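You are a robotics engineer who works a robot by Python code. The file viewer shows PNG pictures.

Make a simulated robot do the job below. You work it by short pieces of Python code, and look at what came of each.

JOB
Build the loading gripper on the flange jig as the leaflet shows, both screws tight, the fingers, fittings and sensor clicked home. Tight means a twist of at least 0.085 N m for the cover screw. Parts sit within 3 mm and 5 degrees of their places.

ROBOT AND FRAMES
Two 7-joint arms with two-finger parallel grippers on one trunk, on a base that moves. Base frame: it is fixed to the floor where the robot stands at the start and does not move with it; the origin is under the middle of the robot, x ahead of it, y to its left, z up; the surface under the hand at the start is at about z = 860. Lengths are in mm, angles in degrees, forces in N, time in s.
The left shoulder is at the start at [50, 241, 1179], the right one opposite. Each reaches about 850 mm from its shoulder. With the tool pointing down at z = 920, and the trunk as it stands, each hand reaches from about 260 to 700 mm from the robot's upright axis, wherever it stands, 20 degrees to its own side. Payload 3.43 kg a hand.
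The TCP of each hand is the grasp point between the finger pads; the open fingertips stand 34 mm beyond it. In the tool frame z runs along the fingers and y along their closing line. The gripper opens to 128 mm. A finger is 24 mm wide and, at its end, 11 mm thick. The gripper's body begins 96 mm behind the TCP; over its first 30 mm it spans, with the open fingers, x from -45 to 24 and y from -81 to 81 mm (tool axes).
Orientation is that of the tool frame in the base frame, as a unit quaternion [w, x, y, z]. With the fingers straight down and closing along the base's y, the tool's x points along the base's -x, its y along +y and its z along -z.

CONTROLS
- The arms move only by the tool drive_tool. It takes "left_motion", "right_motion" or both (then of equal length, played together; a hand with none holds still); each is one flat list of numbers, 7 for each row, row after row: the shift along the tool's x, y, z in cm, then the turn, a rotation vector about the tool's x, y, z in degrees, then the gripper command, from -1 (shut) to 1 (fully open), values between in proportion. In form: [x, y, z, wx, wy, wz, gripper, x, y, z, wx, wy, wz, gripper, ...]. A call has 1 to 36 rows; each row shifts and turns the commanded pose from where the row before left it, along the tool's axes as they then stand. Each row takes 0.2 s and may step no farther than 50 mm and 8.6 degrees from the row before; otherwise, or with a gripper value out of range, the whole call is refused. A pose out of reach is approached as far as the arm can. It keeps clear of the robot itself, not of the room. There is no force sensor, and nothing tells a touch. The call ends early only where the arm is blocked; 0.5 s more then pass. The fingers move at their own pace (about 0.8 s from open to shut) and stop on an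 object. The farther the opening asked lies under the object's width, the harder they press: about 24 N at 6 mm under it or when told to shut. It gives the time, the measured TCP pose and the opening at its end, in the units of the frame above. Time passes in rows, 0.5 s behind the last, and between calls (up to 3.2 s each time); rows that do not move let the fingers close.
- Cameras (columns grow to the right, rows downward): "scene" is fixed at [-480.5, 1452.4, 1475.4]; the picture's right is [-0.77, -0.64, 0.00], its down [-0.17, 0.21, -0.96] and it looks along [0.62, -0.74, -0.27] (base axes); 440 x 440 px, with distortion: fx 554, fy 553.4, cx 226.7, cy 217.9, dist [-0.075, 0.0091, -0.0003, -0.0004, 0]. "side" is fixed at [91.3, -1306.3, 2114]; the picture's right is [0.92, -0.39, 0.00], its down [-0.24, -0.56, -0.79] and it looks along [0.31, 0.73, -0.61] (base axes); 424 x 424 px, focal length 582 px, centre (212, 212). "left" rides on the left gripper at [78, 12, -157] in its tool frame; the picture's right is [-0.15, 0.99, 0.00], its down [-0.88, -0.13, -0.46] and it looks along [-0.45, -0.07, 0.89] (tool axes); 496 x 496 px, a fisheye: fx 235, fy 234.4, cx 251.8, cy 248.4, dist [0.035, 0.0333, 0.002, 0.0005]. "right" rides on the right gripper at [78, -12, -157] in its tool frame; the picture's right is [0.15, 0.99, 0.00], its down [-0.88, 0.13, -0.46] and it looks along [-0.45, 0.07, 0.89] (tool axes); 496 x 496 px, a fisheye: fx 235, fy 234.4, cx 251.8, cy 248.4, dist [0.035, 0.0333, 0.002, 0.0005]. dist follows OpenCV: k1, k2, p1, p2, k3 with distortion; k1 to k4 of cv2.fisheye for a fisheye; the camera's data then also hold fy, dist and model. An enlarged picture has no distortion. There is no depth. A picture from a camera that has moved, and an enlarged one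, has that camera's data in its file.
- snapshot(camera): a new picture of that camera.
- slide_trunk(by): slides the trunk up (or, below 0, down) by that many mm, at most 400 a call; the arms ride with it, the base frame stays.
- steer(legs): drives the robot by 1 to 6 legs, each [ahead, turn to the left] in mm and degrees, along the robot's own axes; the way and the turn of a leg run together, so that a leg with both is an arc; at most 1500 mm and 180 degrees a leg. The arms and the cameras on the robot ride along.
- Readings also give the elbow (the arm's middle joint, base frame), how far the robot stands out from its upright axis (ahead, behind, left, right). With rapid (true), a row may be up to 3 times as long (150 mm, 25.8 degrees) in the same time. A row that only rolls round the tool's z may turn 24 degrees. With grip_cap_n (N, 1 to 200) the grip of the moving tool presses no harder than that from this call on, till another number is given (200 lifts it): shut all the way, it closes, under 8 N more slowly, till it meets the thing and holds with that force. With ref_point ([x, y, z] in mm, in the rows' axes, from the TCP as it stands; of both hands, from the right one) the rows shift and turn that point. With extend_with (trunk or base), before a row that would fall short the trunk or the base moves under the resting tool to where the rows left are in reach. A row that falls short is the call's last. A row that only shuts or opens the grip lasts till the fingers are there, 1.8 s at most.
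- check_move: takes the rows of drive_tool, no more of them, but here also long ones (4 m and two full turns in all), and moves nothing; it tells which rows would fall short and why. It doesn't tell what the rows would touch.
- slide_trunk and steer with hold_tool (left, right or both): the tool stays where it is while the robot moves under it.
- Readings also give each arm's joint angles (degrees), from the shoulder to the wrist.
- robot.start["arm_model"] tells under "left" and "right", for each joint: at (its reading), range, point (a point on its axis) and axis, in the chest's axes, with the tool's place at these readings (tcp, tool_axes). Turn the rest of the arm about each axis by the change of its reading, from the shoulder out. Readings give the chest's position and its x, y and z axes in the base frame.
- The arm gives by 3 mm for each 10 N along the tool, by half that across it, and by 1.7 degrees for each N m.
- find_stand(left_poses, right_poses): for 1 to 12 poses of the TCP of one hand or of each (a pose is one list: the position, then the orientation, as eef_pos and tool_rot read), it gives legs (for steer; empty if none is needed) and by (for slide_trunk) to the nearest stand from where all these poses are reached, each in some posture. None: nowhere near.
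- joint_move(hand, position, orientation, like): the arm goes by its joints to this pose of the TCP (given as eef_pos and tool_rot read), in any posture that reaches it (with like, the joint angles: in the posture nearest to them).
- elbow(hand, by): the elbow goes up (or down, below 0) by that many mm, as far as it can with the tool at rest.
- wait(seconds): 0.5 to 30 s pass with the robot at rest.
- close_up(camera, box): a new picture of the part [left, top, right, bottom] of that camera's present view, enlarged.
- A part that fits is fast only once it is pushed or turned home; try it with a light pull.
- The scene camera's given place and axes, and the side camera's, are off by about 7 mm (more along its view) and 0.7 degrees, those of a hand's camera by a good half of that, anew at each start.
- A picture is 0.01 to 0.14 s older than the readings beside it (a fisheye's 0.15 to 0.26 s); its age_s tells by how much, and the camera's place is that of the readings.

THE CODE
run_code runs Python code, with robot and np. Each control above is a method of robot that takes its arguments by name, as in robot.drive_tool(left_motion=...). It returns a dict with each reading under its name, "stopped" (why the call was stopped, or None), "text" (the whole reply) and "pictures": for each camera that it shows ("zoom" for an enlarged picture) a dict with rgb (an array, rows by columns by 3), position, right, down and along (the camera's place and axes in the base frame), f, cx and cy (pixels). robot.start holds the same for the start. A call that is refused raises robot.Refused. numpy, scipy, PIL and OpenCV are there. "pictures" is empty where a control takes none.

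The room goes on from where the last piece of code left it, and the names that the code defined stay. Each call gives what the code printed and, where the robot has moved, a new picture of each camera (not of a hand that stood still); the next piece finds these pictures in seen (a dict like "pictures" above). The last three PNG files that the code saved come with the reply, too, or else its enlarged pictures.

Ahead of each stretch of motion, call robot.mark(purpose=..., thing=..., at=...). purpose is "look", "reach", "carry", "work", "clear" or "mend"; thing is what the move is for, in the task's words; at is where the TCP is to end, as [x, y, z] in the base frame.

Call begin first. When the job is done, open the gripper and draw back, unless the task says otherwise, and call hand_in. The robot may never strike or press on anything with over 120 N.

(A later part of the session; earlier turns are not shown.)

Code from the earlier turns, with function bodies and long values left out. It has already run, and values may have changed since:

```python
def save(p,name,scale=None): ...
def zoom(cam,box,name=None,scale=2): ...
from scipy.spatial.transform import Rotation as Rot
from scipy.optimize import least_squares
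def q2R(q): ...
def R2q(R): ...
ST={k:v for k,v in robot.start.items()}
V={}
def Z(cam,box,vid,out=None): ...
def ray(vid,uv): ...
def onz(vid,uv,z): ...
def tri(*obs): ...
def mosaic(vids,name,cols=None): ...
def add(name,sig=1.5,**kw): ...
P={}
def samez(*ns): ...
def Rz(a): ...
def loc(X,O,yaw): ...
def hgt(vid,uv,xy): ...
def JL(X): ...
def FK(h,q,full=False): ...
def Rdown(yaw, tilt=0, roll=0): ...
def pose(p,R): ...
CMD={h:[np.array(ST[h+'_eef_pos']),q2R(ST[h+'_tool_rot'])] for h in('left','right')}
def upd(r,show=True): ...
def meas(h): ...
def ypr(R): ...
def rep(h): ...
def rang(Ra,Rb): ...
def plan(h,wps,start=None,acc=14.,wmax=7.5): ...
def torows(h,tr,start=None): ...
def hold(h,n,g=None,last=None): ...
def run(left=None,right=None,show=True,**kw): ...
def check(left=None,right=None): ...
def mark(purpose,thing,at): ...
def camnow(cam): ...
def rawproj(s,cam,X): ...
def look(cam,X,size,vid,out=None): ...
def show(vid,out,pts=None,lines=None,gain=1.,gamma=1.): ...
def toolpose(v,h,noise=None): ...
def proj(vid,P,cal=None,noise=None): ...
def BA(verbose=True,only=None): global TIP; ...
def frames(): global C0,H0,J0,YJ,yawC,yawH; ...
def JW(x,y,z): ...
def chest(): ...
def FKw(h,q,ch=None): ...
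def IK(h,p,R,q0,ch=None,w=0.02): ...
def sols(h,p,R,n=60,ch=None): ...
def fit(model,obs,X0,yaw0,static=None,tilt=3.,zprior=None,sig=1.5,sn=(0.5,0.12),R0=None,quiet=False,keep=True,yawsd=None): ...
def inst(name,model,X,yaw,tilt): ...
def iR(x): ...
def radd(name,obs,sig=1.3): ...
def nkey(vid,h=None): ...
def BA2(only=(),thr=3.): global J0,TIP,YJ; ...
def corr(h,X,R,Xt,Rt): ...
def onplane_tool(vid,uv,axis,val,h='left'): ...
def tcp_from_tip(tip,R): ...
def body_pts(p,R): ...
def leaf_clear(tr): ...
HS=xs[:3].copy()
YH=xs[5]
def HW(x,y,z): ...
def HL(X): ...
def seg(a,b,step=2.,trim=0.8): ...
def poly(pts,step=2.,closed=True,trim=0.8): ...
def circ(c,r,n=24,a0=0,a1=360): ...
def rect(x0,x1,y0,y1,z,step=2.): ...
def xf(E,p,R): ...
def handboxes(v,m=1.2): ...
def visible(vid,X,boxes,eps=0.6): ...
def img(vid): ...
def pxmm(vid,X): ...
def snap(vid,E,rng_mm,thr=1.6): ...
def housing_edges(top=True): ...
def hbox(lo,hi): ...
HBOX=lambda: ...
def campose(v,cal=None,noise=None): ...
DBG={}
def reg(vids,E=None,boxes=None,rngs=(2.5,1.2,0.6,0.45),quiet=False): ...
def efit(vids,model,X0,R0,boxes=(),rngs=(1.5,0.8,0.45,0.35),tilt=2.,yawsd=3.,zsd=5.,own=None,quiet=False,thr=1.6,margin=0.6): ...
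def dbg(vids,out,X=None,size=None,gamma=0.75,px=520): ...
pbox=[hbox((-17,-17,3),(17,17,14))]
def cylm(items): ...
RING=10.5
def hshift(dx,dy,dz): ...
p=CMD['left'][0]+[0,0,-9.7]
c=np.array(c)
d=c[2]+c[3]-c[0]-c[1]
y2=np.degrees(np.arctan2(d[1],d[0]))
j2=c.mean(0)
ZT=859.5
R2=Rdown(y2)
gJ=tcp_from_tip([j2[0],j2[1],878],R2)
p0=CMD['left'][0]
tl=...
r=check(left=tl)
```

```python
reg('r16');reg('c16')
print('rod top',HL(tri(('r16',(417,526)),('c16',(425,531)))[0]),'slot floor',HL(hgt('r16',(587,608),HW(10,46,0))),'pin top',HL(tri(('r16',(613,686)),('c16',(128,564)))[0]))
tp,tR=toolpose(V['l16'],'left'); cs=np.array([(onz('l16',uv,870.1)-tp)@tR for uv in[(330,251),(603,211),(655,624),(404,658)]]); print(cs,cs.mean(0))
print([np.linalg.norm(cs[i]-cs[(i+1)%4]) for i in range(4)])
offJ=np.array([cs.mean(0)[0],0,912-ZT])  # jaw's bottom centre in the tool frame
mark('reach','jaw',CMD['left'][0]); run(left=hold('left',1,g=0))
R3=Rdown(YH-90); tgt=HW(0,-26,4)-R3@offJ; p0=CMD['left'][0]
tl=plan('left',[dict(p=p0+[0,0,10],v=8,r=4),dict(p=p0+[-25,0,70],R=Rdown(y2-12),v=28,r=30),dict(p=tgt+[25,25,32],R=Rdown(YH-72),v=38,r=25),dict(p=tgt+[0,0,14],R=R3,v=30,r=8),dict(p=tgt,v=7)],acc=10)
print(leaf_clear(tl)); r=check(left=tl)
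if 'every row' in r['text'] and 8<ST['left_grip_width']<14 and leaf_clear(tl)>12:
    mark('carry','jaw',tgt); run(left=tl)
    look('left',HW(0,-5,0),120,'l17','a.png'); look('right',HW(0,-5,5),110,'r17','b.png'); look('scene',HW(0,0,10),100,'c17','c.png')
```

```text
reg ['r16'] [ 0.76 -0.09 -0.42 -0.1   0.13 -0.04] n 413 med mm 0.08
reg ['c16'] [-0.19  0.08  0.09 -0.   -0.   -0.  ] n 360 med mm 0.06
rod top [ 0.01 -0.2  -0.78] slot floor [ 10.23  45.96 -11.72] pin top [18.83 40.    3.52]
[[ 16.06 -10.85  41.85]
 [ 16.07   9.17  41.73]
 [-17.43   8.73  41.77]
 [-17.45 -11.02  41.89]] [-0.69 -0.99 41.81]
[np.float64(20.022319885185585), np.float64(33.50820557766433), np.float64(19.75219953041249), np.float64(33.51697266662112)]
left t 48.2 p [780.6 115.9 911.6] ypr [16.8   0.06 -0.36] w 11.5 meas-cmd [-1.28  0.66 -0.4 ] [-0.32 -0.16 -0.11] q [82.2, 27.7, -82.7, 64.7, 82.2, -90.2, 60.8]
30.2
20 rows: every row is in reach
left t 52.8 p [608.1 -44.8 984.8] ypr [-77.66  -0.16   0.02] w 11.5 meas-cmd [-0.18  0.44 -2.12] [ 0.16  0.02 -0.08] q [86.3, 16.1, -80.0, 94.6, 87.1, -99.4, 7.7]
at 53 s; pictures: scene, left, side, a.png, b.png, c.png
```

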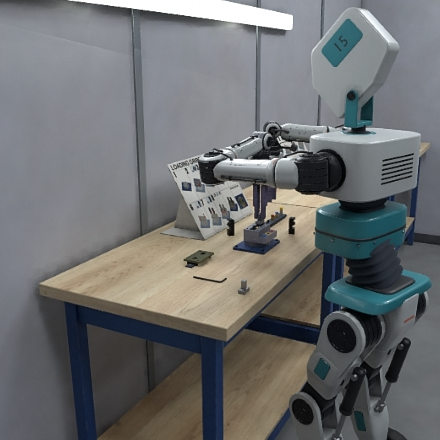

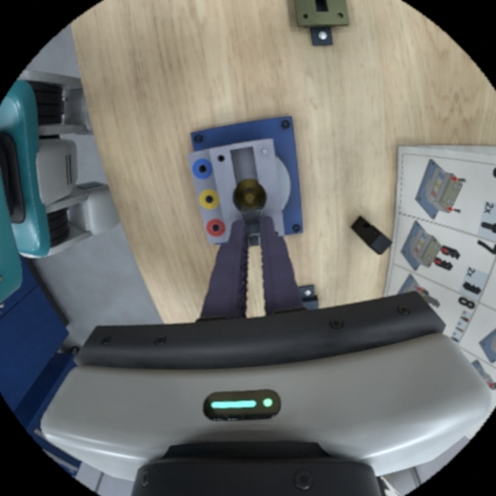

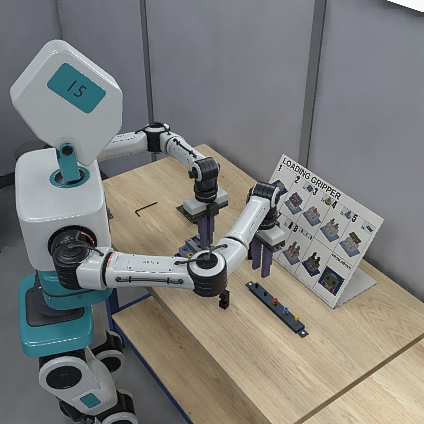

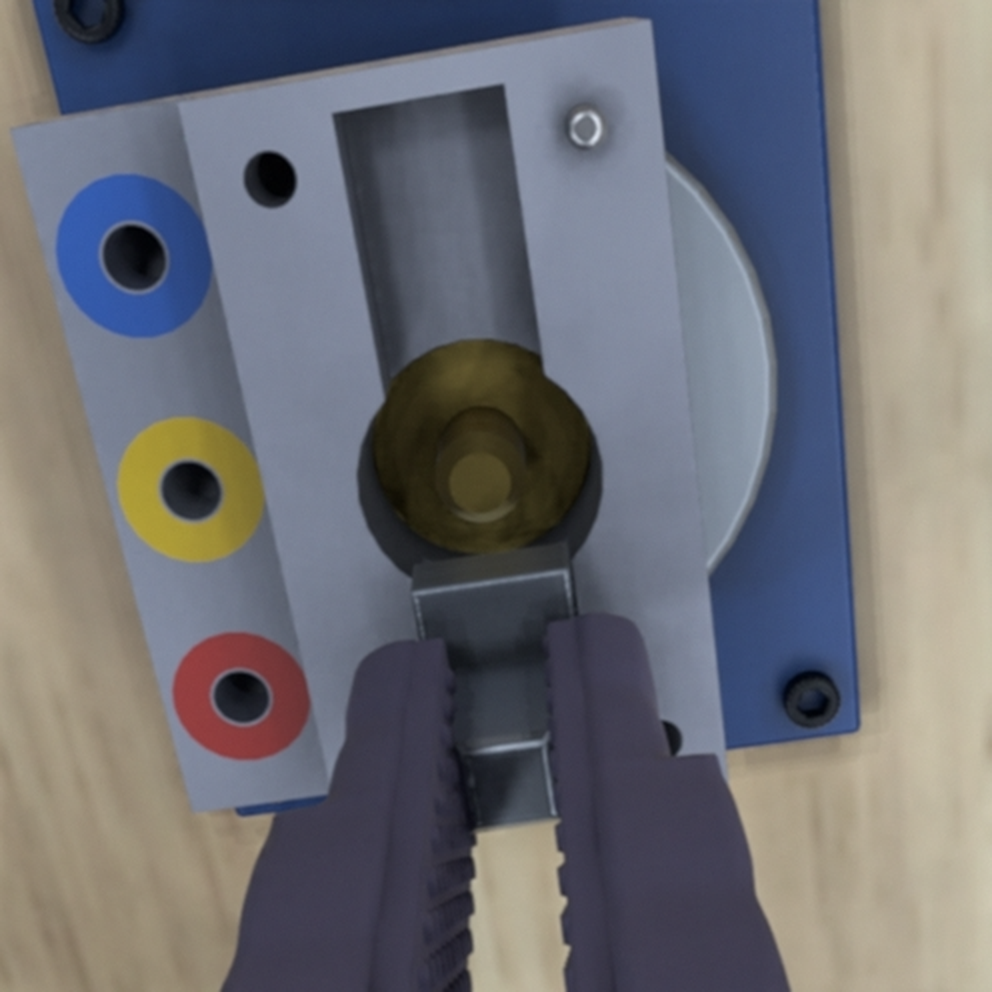

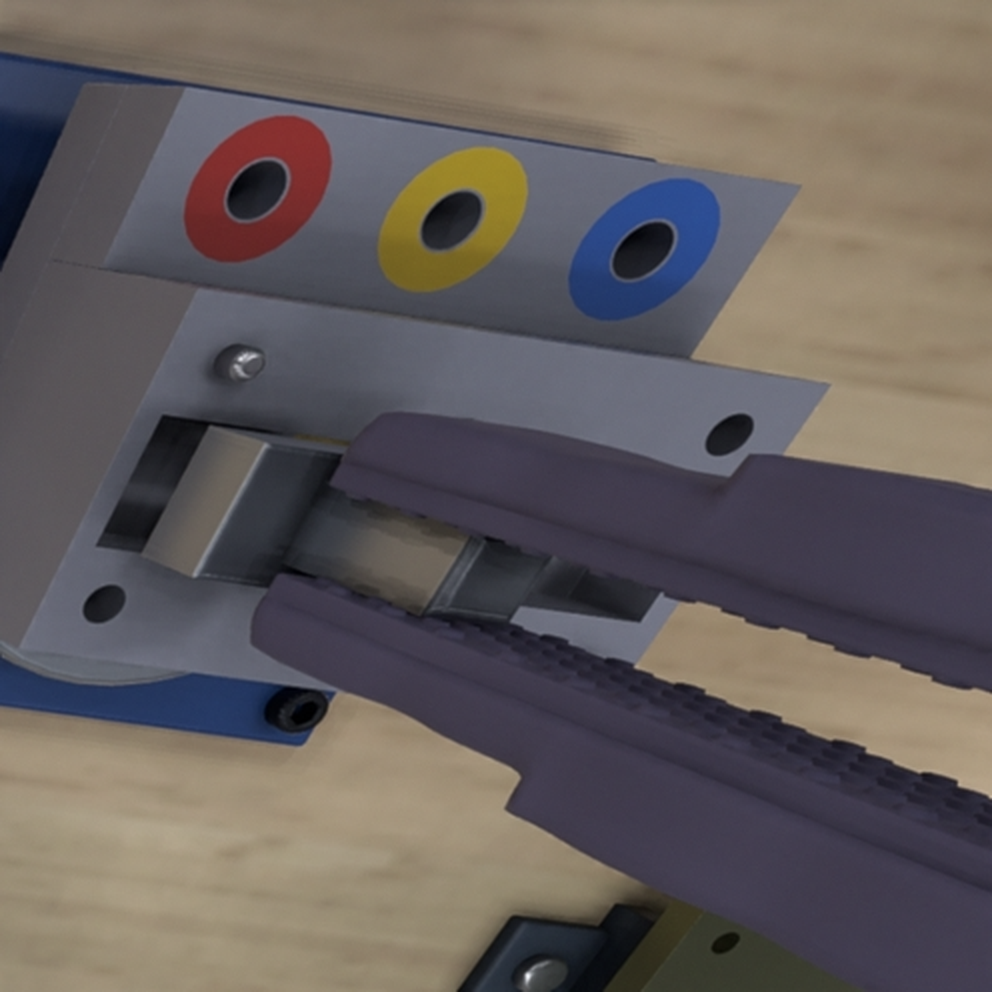

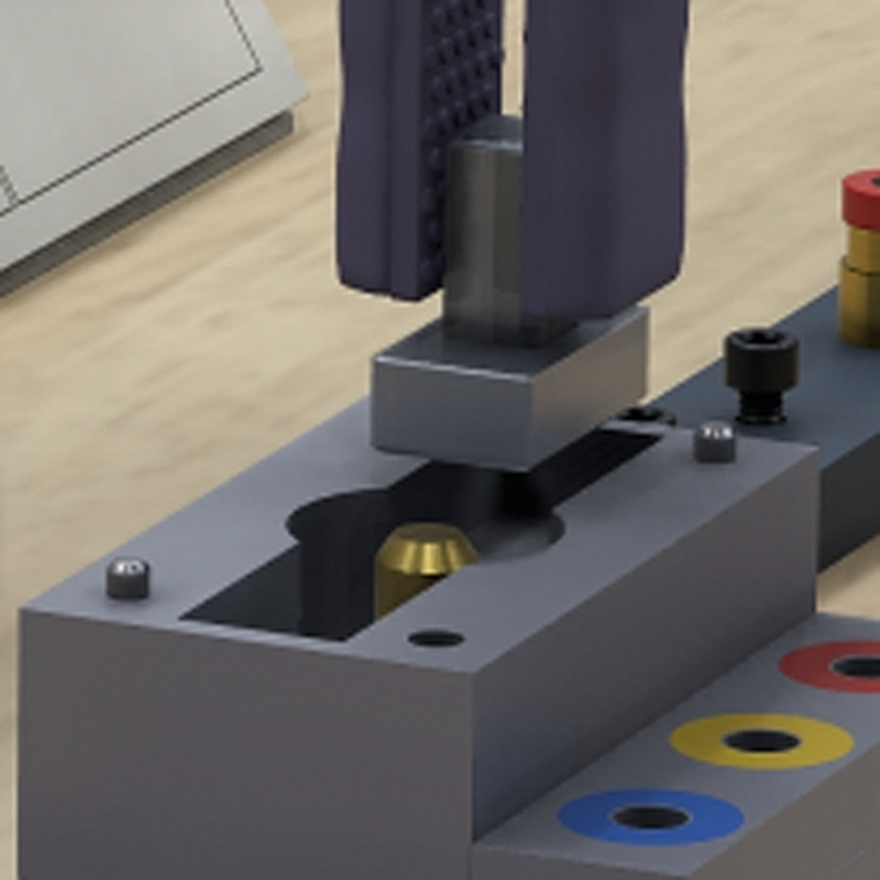

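```python
def boxm(boxes):
    """silhouette edges only (one adjoining face seen) of boxes in the object frame"""
    def f(c,alle=False):
        E=[]
        for lo,hi in boxes:
            lo=np.array(lo,float);hi=np.array(hi,float); vis=lambda ax,s:(c[ax]>hi[ax]) if s else (c[ax]<lo[ax])
            for ax in range(3):
                a,b=[i for i in range(3) if i!=ax]
                for sa in(0,1):
                    for sb in(0,1):
                        n=int(vis(a,sa))+int(vis(b,sb))
                        if n==1 or (n==2 and alle):
                            p=lo.copy(); p[a]=(lo,hi)[sa][a]; p[b]=(lo,hi)[sb][b]; q=p.copy(); q[ax]=hi[ax]; E.append(seg(p,q,1.0))
        return np.vstack(E)
    return f
JB=[((-9.7,-16.9,0),(9.7,16.9,10.7)),((-5.8,-5.8,10.7),(5.8,5.8,33.8))]
JOWN=[((-9.5,-16.7,0.2),(9.5,16.7,10.5)),((-5.6,-5.6,10),(5.6,5.6,35))]
def jbox(y,z): return [hbox((-10.5,y-18,z),(10.5,y+18,z+11.5)),hbox((-6.5,y-6.5,z),(6.5,y+6.5,z+36))]
VV=['l17','r17','c17']
for v in VV: reg(v,boxes=HBOX()+jbox(-26,3))
for a,b in [((413,594),(372,360)),((569,566),(532,378))]: print(HL(tri(('l17',a),('c17',b))[0]))
JMOD=dict(a=(-9.7,16.9,10.7),b=(9.7,16.9,10.7),a0=(-9.7,16.9,0),b0=(9.7,16.9,0),c=(-9.7,-16.9,10.7),d=(9.7,-16.9,10.7),c0=(-9.7,-16.9,0),d0=(9.7,-16.9,0))
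X,R=fit(JMOD,dict(l17=dict(a=(412,594),b=(571,566),a0=(414,565),b0=(568,542)),r17=dict(c=(266,444),d=(194,577),c0=(211,426),d0=(141,556)),c17=dict(b=(371,357),a=(531,377),b0=(371,447),a0=(530,471),c=(650,306),c0=(648,397))),HW(0,-26,3),YH,quiet=True,keep=False) if False else (HW(0,-26,3),Rz(YH))
Xj,Rj=efit(VV,boxm(JB),X,R,own=JOWN,rngs=(1.5,1.0,0.6,0.4,0.35),thr=1.2)
dbg(VV,'a.png',Xj+[0,0,10],55)
```

```text
reg ['l17'] [ 0.88 -0.18  2.1  -0.03  0.1  -0.14] n 346 med mm 0.099
reg ['r17'] [ 1.38 -0.33  2.23 -0.09  0.09  0.02] n 304 med mm 0.089
reg ['c17'] [-0.13  0.03  0.07  0.   -0.    0.  ] n 322 med mm 0.061
[-1.25 -2.07 21.54]
[  2.22 -13.12  12.72]
efit [609.32 -45.55 933.79] H frame [  0.95 -25.84   3.37] dyaw,pitch,roll [-1.16 -2.32 -5.86] sd [0.04 0.09 0.05 0.32 0.16 0.17] n [58, 107, 100] med 0.183
at 53 s; pictures: a.png
```

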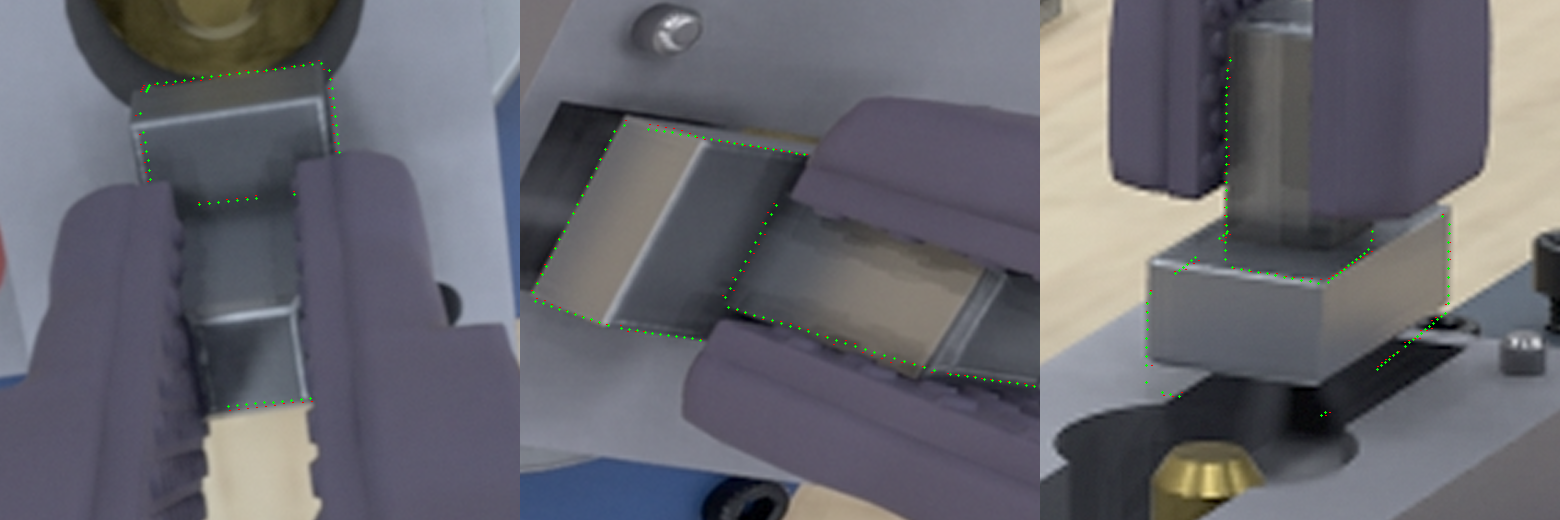

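```python
def pfit(model,obs,X0,R0,tilt=3.,yawsd=20.,sig=0.2):
    pose_=lambda x:(X0+x[:3],Rot.from_rotvec(np.radians(x[3:])).as_matrix()@R0)
    def res(x):
        p,R=pose_(x); return np.concatenate([((proj(v,[p+R@np.array(model[n],float) for n in o])-np.array(list(o.values())))/pxmm(v,p)/sig).ravel() for v,o in obs.items()]+[x[3:]/np.array([tilt,tilt,yawsd])])
    s=least_squares(res,np.zeros(6),loss='soft_l1'); p,R=pose_(s.x)
    print('pfit',p,'H frame',HL(p),'dyaw,pitch,roll',Rot.from_matrix(Rz(YH).T@R).as_euler('ZYX',degrees=True),'res mm',(s.fun[:-3]*sig).round(2).tolist()); return p,R
X,R=pfit(JMOD,dict(l17=dict(a=(412,594),b=(571,566),a0=(414,565),b0=(568,542)),r17=dict(c=(266,444),d=(194,577),c0=(211,426),d0=(141,556)),c17=dict(b=(371,357),a=(531,377),b0=(371,447),a0=(530,471),c=(650,306),c0=(648,397))),HW(0,-26,5),Rz(YH))
Xj,Rj=efit(VV,boxm(JB),X,R,own=JOWN,rngs=(0.5,0.4,0.35),thr=1.2)
dbg(VV,'a.png',Xj+[0,0,10],55)
```

```text
pfit [608.47 -44.82 935.73] H frame [  0.27 -24.95   5.31] dyaw,pitch,roll [-0.49  0.5   1.94] res mm [0.46, 0.02, 0.01, 0.76, 0.57, 0.01, -0.14, 0.19, 0.18, 0.53, 0.03, 0.13, 0.07, 0.58, 0.38, -0.08, 0.7, 0.12, 0.05, 0.11, 0.51, 0.14, -0.06, -0.29, 0.01, 1.11, 0.01, 0.9]
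efit [608.98 -44.77 935.71] H frame [  0.79 -25.01   5.29] dyaw,pitch,roll [-1.62 -0.7   0.89] sd [0.04 0.06 0.05 0.21 0.15 0.15] n [49, 102, 139] med 0.199
at 53 s; pictures: a.png
```

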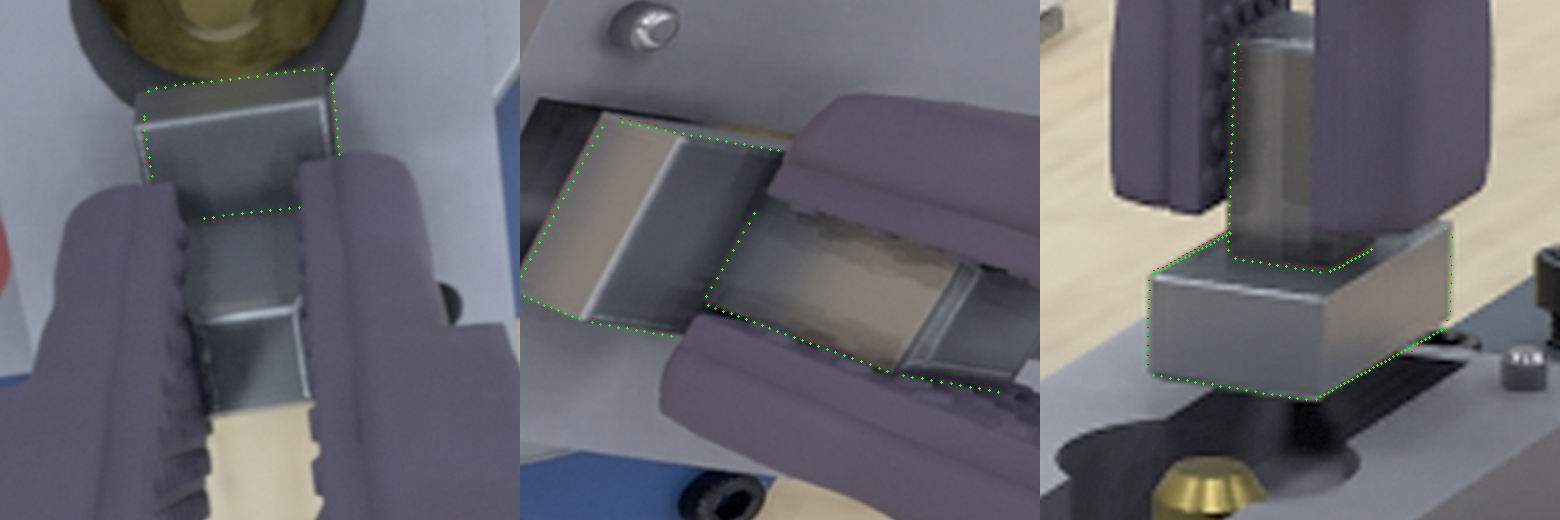

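```python
print(ST['trunk travel left (down, up)'],ST['chest position'],ST['right_eef_pos'])
def settle(t=0.5):
    r=robot.wait(seconds=t); upd(r)
settle(); rep('left'); print(ST['trunk travel left (down, up)'],ST['chest position'],ST['right_eef_pos'])
look('left',HW(0,-5,0),120,'l18'); look('right',HW(0,-5,5),110,'r18'); look('scene',HW(0,0,10),100,'c18')
VV=['l18','r18','c18']
for v in VV: reg(v,boxes=HBOX()+jbox(-26,5))
look('left',HW(0,-20,15),50,'l18z','a.png'); look('right',HW(0,-30,15),60,'r18z','b.png'); look('scene',HW(0,-25,15),55,'c18z','c.png')
```

```text
[-355.0, 46.0] [173.9, -10.8, 1189.8] [695.4, -235.5, 998.9]
left t 53.3 p [606.8 -45.  986.1] ypr [-77.66  -0.16   0.02] w 11.5 meas-cmd [-1.48  0.24 -0.82] [ 0.16  0.02 -0.08] q [86.5, 16.0, -79.9, 94.6, 87.3, -99.6, 7.9]
[-361.0, 40.0] [175.3, -10.5, 1189.9] [695.3, -234.4, 1000.2]
reg ['l18'] [-0.86  1.01  0.01 -0.08 -0.03 -0.11] n 331 med mm 0.102
reg ['r18'] [ 0.01  0.06  1.31 -0.08  0.03 -0.06] n 315 med mm 0.082
reg ['c18'] [-0.13  0.03  0.07  0.   -0.    0.  ] n 326 med mm 0.062
at 53 s; pictures: scene, side, a.png, b.png, c.png
```

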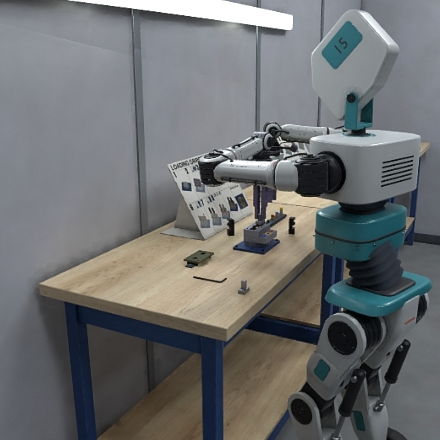

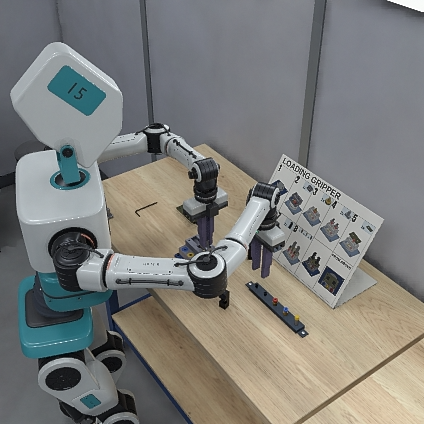

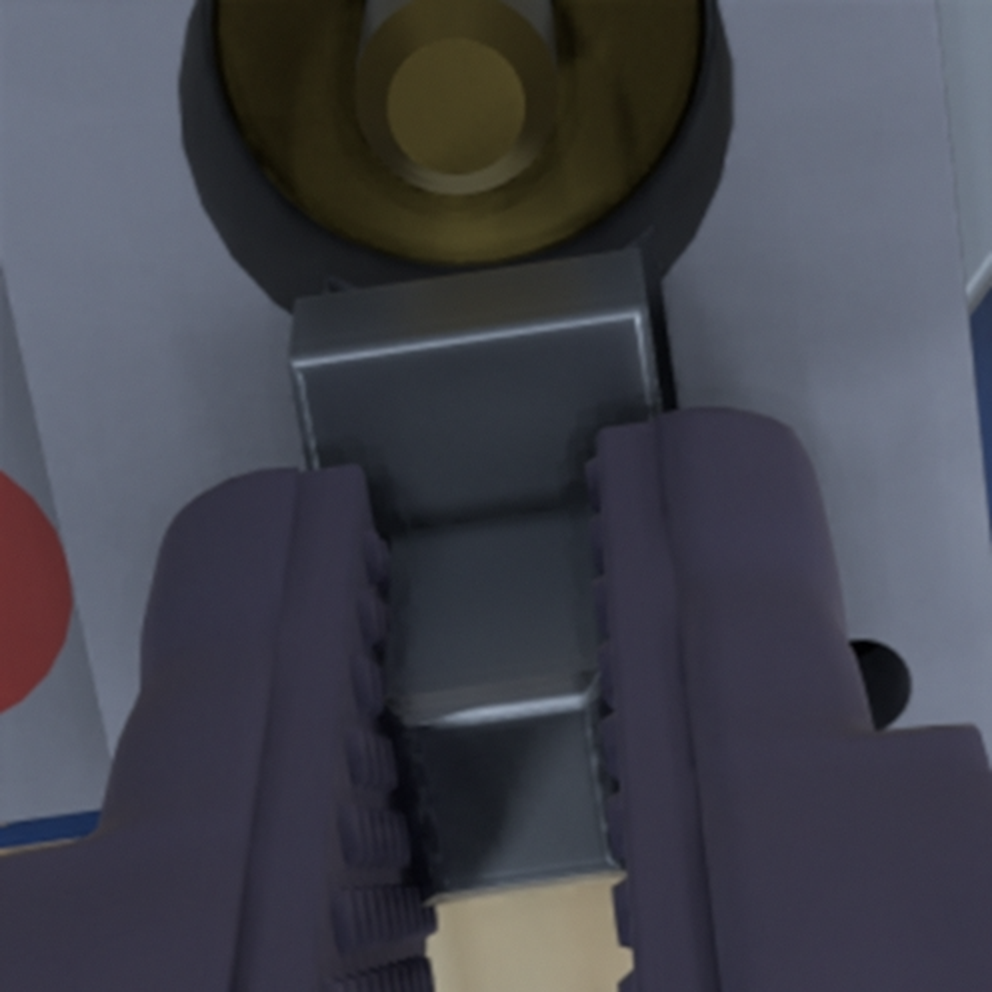

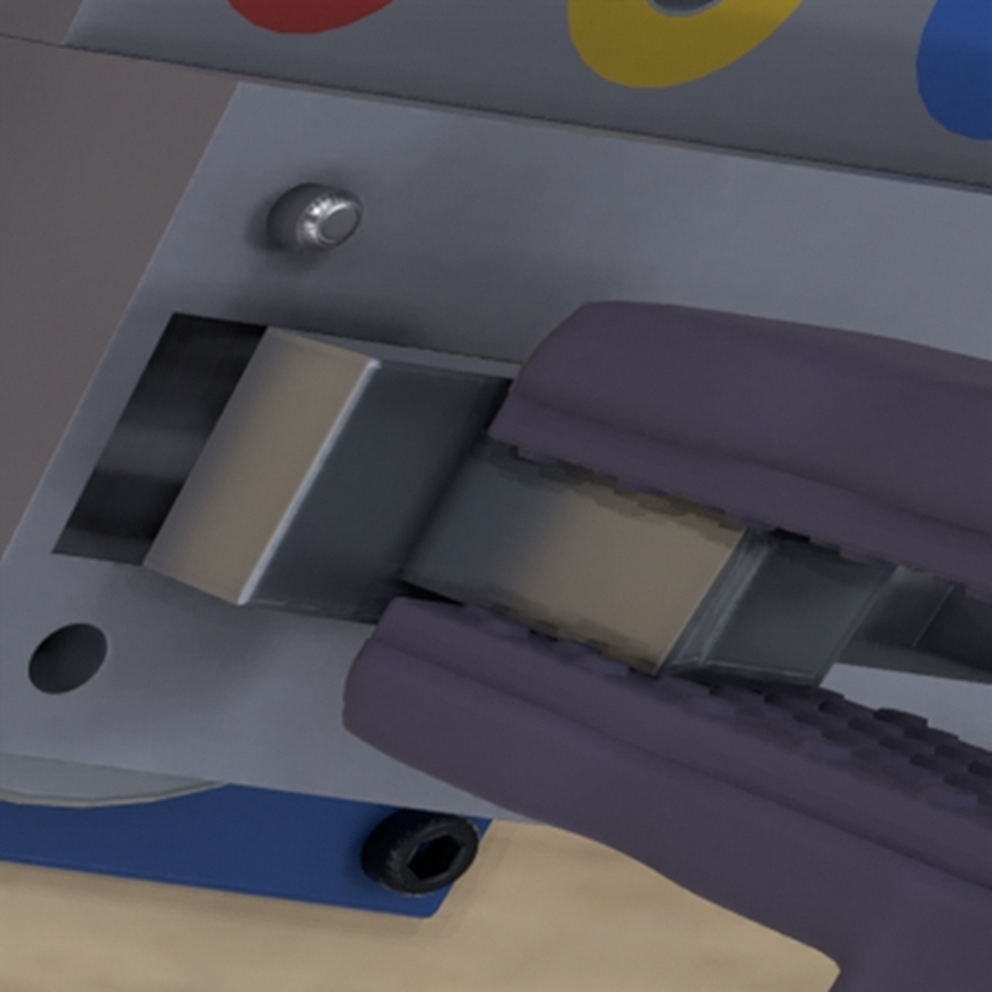

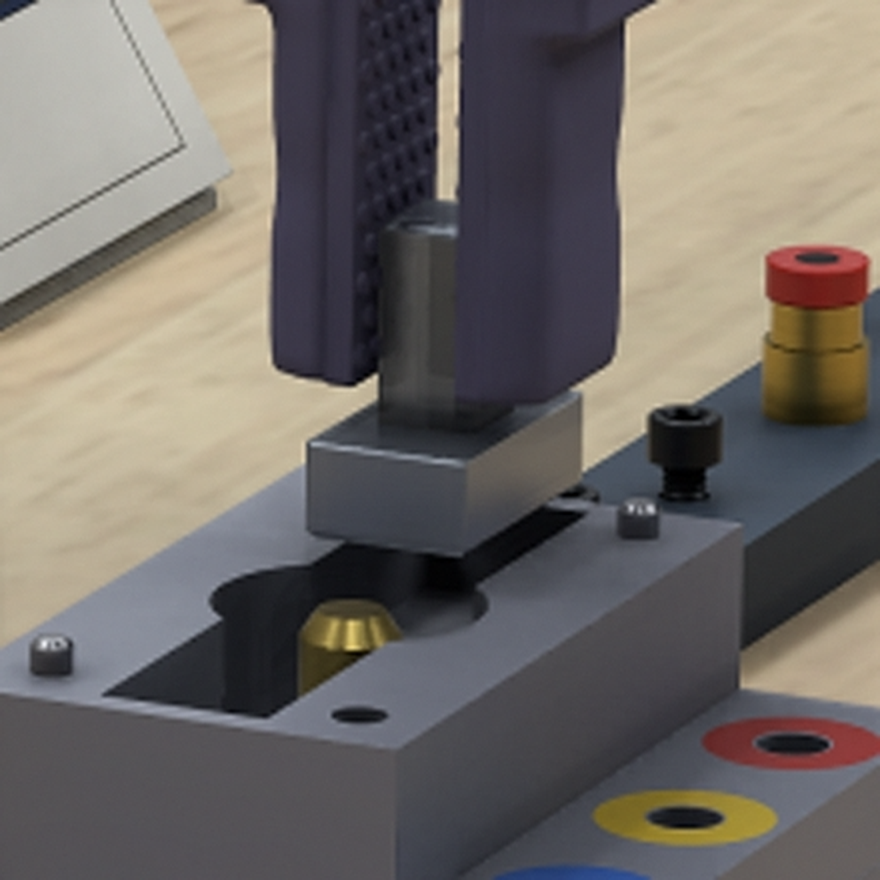

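```python
def steady(h,n=4):
    for i in range(n):
        a=np.r_[ST[h+'_eef_pos'],ST['chest position'],ST['trunk travel left (down, up)']]; settle(0.5)
        b=np.r_[ST[h+'_eef_pos'],ST['chest position'],ST['trunk travel left (down, up)']]
        if np.abs(a-b).max()<0.35: break
    print('steady after',i+1,b)
steady('left'); rep('left')
look('left',HW(0,-5,0),120,'l19'); look('right',HW(0,-5,5),110,'r19'); look('scene',HW(0,0,10),100,'c19')
VV=['l19','r19','c19']
for v in VV: reg(v,boxes=HBOX()+jbox(-26,5))
look('left',HW(0,-20,15),50,'l19z','a.png'); look('right',HW(0,-30,15),60,'r19z','b.png'); look('scene',HW(0,-25,15),55,'c19z','c.png')
```

```text
steady after 1 [ 606.7  -45.   986.1  175.2  -10.5 1189.9 -361.    40. ]
left t 53.8 p [606.7 -45.  986.1] ypr [-77.66  -0.16   0.02] w 11.5 meas-cmd [-1.58  0.24 -0.82] [ 0.16  0.02 -0.08] q [86.5, 16.0, -79.9, 94.6, 87.3, -99.6, 7.9]
reg ['l19'] [-0.63  0.9  -0.39 -0.04 -0.02 -0.13] n 332 med mm 0.102
reg ['r19'] [ 0.3   0.01  0.86 -0.08  0.06 -0.05] n 316 med mm 0.089
reg ['c19'] [-0.13  0.03  0.07  0.   -0.    0.  ] n 325 med mm 0.062
at 54 s; pictures: scene, side, a.png, b.png, c.png
```

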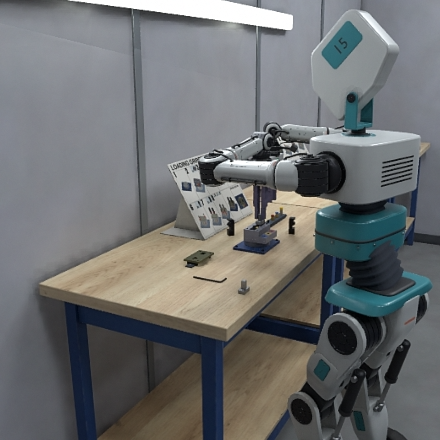

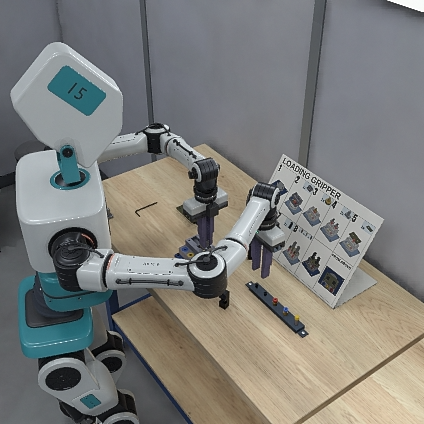

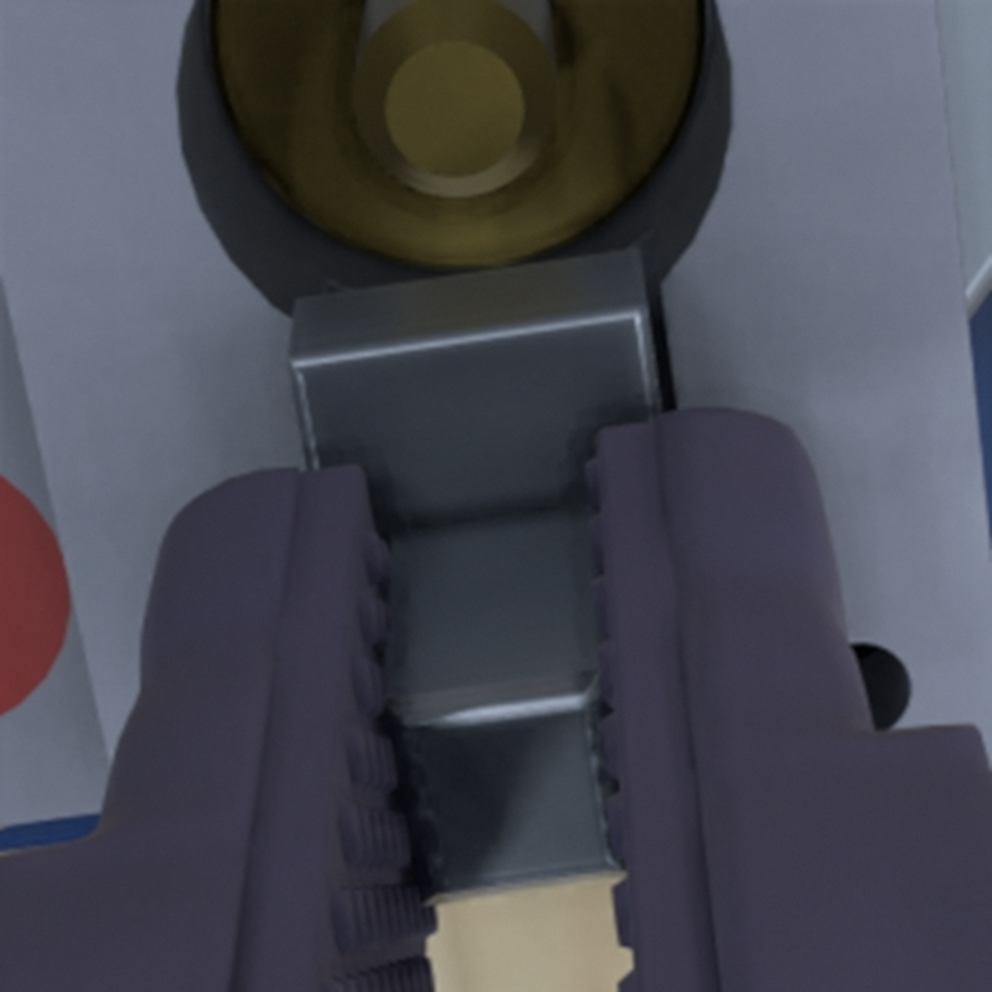

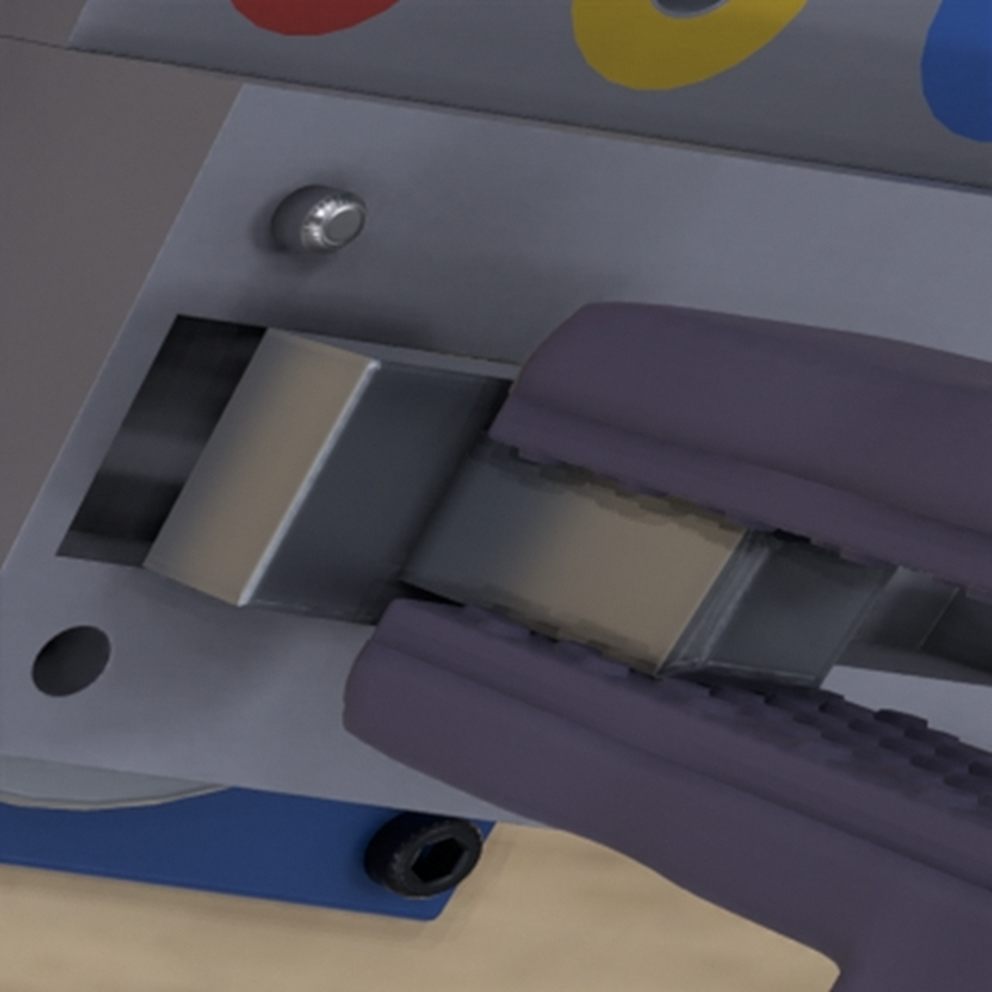

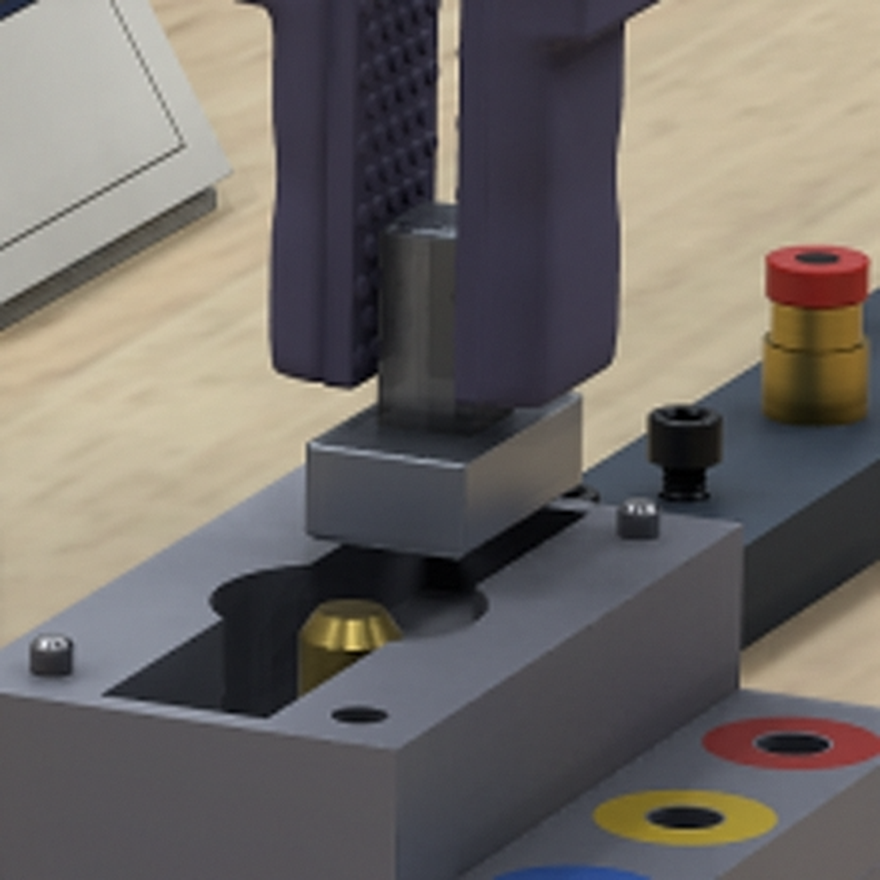

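```python
JMOD=dict(a=(-9.6,16.8,10.7),b=(9.6,16.8,10.7),a0=(-9.6,16.8,0),b0=(9.6,16.8,0),c=(-9.6,-16.8,10.7),d=(9.6,-16.8,10.7),c0=(-9.6,-16.8,0),d0=(9.6,-16.8,0))
X,R=pfit(JMOD,dict(l19z=dict(a=(290,364),b=(647,311),a0=(295,299),b0=(640,248)),r19z=dict(c=(378,360),d=(240,605),c0=(272,327),d0=(144,566)),c19z=dict(b=(306,441),a=(467,462),b0=(307,537),a0=(465,559),c=(583,394),c0=(582,485))),HW(0,-26,5),Rz(YH))
VZ=['l19z','r19z','c19z']
JB=[((-9.7,-16.9,0),(9.7,16.9,10.9)),((-5.8,-5.8,10.9),(5.8,5.8,33.8))]
Xj,Rj=efit(VZ,boxm(JB),X,R,own=JOWN,rngs=(0.5,0.4,0.35),thr=0.7)
dbg(VZ,'a.png',Xj+[0,0,10],50)
```

```text
pfit [607.4  -45.41 935.12] H frame [ -0.89 -25.3    4.7 ] dyaw,pitch,roll [-0.64  0.88  0.7 ] res mm [0.22, -0.24, -0.46, -0.05, 0.29, -0.01, -0.59, 0.18, -0.2, 0.09, 0.07, -0.61, -0.1, 0.08, 0.13, -0.83, 0.51, 0.33, -0.47, 0.07, 0.36, -0.39, -0.29, -0.73, -0.15, 0.06, -0.11, -0.19]
efit [607.76 -45.56 934.92] H frame [ -0.58 -25.52   4.5 ] dyaw,pitch,roll [-1.4  -0.26 -1.17] sd [0.04 0.05 0.03 0.21 0.15 0.14] n [92, 67, 115] med 0.116
at 54 s; pictures: a.png
```

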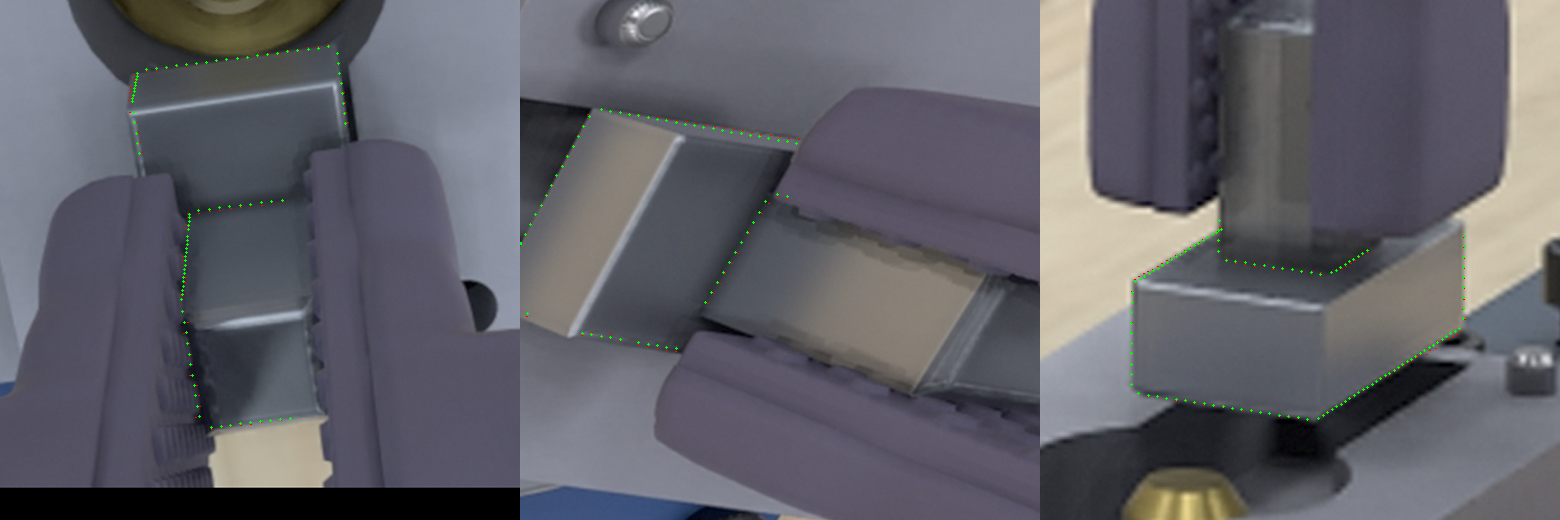

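```python
def edgeoff(vid,E,rg=0.6,thr=0.7):
    """offset (mm, in the horizontal plane, to the left of the tangent) of the found edge from model edge E (world)"""
    ok,q,n=snap(vid,E,rg,thr); o=[]
    for e,uv in zip(E[ok],q[ok]):
        X=onz(vid,uv,e[2]); o.append(np.cross(e[3:],X-e[:3])[2])
    return np.round(np.median(o),2) if o else None
for v in('l19','r16','l11'):
    if v=='l11': reg(v)
    print(v,[edgeoff(v,xf(seg((x,y0,0),(x,y1,0),1),HS,Rz(YH))) for x,y0,y1 in((-10,15,45),(10,15,45),(-10,-45,-15),(10,-45,-15),(-28,0,45),(28,0,45))])
z=HS[2]+4.6
for v,uv,dz in [('l19z',(295,299),0),('l19z',(640,248),0),('l19z',(290,364),10.6),('l19z',(648,311),10.6),('r19z',(272,327),0),('r19z',(144,566),0),('r19z',(378,360),10.6),('r19z',(240,605),10.6),('r19z',(177,314),-4.6),('r19z',(55,555),-4.6)]: print(v,HL(onz(v,uv,z+dz)))
```

```text
l19 [np.float64(0.16), np.float64(-0.32), np.float64(-0.1), np.float64(0.01), np.float64(-0.03), np.float64(0.09)]
r16 [np.float64(0.21), np.float64(-0.27), np.float64(0.21), np.float64(-0.31), np.float64(0.1), np.float64(-0.03)]
reg ['l11'] [-0.39 -0.76 -0.19  0.04  0.09 -0.05] n 400 med mm 0.095
l11 [np.float64(0.31), np.float64(-0.21), np.float64(0.26), np.float64(-0.2), np.float64(0.01), np.float64(-0.01)]
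l19z [-10.63  -8.49   4.6 ]
l19z [ 9.48 -8.56  4.6 ]
l19z [-10.45  -8.9   15.2 ]
l19z [ 9.52 -8.94 15.2 ]
r19z [-10.77 -41.89   4.6 ]
r19z [  9.3  -42.13   4.6 ]
r19z [-10.61 -41.85  15.2 ]
r19z [  9.23 -42.23  15.2 ]
r19z [-10.22 -46.08   0.  ]
r19z [ 10.31 -46.05   0.  ]
at 54 s; pictures: none, as the robot has not moved
```

```python
def housing_edges(top=True):
    E=[circ((-42,y,-20),RING,40) for y in(32,0,-32)]+[poly([(-28,50,-20),(-54,50,-20),(-54,-50,-20),(-28,-50,-20)],3,False),poly([(28,50,-42),(-54,50,-42),(-54,-50,-42),(28,-50,-42)],4)]
    E+=[seg((x,y,-42),(x,y,z),3) for x,z in((28,0),(-54,-20)) for y in(50,-50)]+[seg((-28,y,-20),(-28,y,0),3) for y in(50,-50)]
    if top:
        E+=[rect(-28,28,-50,50,0,3),circ((-19,40,0),3.2,12),circ((19,-40,0),3.2,12),circ((0,0,0),16,10,-45,45),circ((0,0,0),16,10,135,225)]
        E+=[poly([(-10.25,s*13,0),(-10.25,s*46,0),(10.25,s*46,0),(10.25,s*13,0)],2.5,False) for s in(1,-1)]
    return np.vstack(E)
p,R=corr('left',HW(-0.64,-25.3,4.6),Rz(YH-0.3),HW(0,-26,2),Rz(YH))
run(left=plan('left',[dict(p=p,R=R,v=1.5,r=0),dict(p=p+[0,0,-4.5],v=1.5)]))
look('left',HW(0,-5,0),120,'l20'); look('right',HW(0,-5,5),110,'r20'); look('scene',HW(0,0,10),100,'c20')
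VV=['l20','r20','c20']
for v in VV: reg(v,boxes=HBOX()+jbox(-26,-2)); DBG.pop(v)
dbg(VV,'a.png',HW(0,-26,5),55)
```

```text
left t 55.1 p [607.3 -45.  979.4] ypr [-77.66  -0.16   0.02] w 11.5 meas-cmd [-1.76  0.78 -0.42] [ 0.16  0.02 -0.38] q [85.8, 16.0, -80.3, 94.5, 86.6, -99.0, 7.7]
reg ['l20'] [-0.44 -1.17  0.7  -0.    0.04 -0.12] n 344 med mm 0.076
reg ['r20'] [ 0.22  0.02  0.76 -0.07  0.06 -0.08] n 303 med mm 0.086
reg ['c20'] [-0.15  0.05  0.07  0.   -0.    0.  ] n 310 med mm 0.047
at 55 s; pictures: scene, left, side, a.png
```

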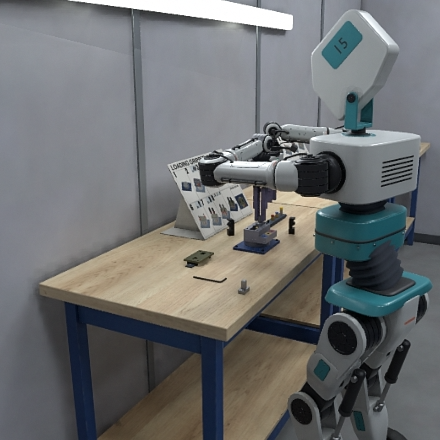

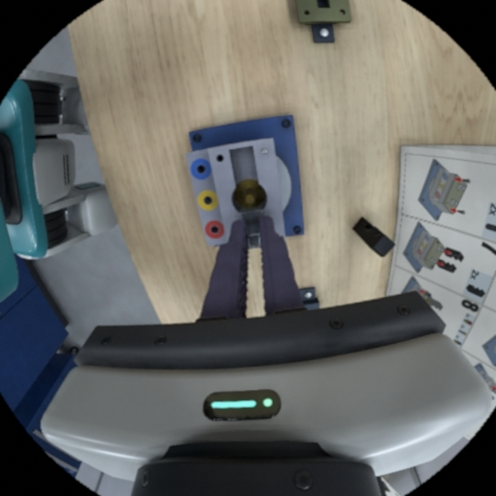

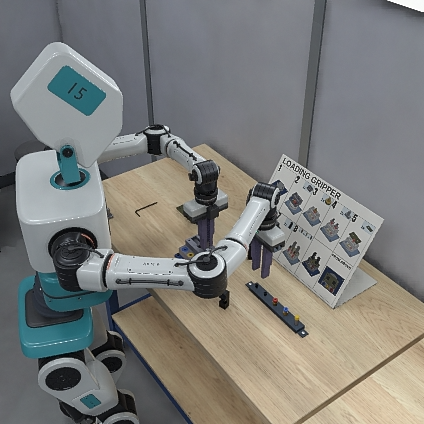

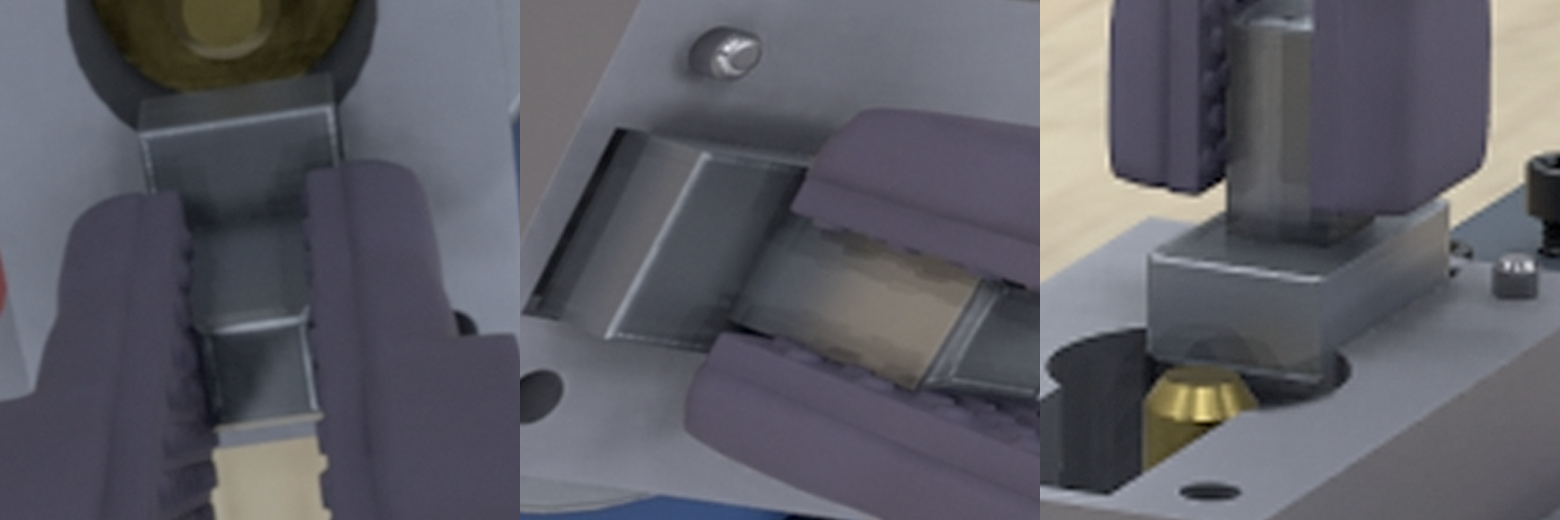

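```python
JB=[((-10,-16.9,0),(10,16.9,10.9)),((-5.8,-5.8,10.9),(5.8,5.8,33.8))]
def jtop(c):
    return np.vstack([rect(-10,10,-16.9,16.9,10.7,1.),seg((-10,16.9,3),(-10,16.9,10),1),seg((10,16.9,3),(10,16.9,10),1),seg((-10,-16.9,3),(-10,-16.9,10),1)])
a=HL(tri(('c20',(0,0)),('l20',(0,0)))[0]) if False else None
Xj,Rj=efit(VV,jtop,HW(0,-26,-2.2),Rz(YH),own=JOWN,rngs=(0.9,0.6,0.4),thr=0.9,tilt=0.5,yawsd=0.5)
dbg(VV,'a.png',HW(0,-26,5),55)
if HL(Xj)[2]<-1.3:
    p=CMD['left'][0]+hshift(0,-26-HL(Xj)[1],-12.0-HL(Xj)[2])
    run(left=plan('left',[dict(p=p,v=3.5)]))
    look('right',HW(0,-15,5),80,'r21','b.png'); look('scene',HW(0,-10,10),80,'c21','c.png')
```

```text
efit [608.39 -45.76 928.61] H frame [ -0.   -25.85  -1.81] dyaw,pitch,roll [-0.22 -0.29 -0.08] sd [0.05 0.06 0.03 0.16 0.23 0.14] n [46, 47, 82] med 0.084
left t 55.9 p [608.9 -45.3 971.2] ypr [-77.66  -0.09  -0.07] w 11.5 meas-cmd [-0.19  0.62  1.57] [ 0.07  0.09 -0.38] q [85.0, 16.0, -80.9, 94.6, 85.7, -98.2, 7.6]
at 56 s; pictures: scene, left, side, a.png, b.png, c.png
```

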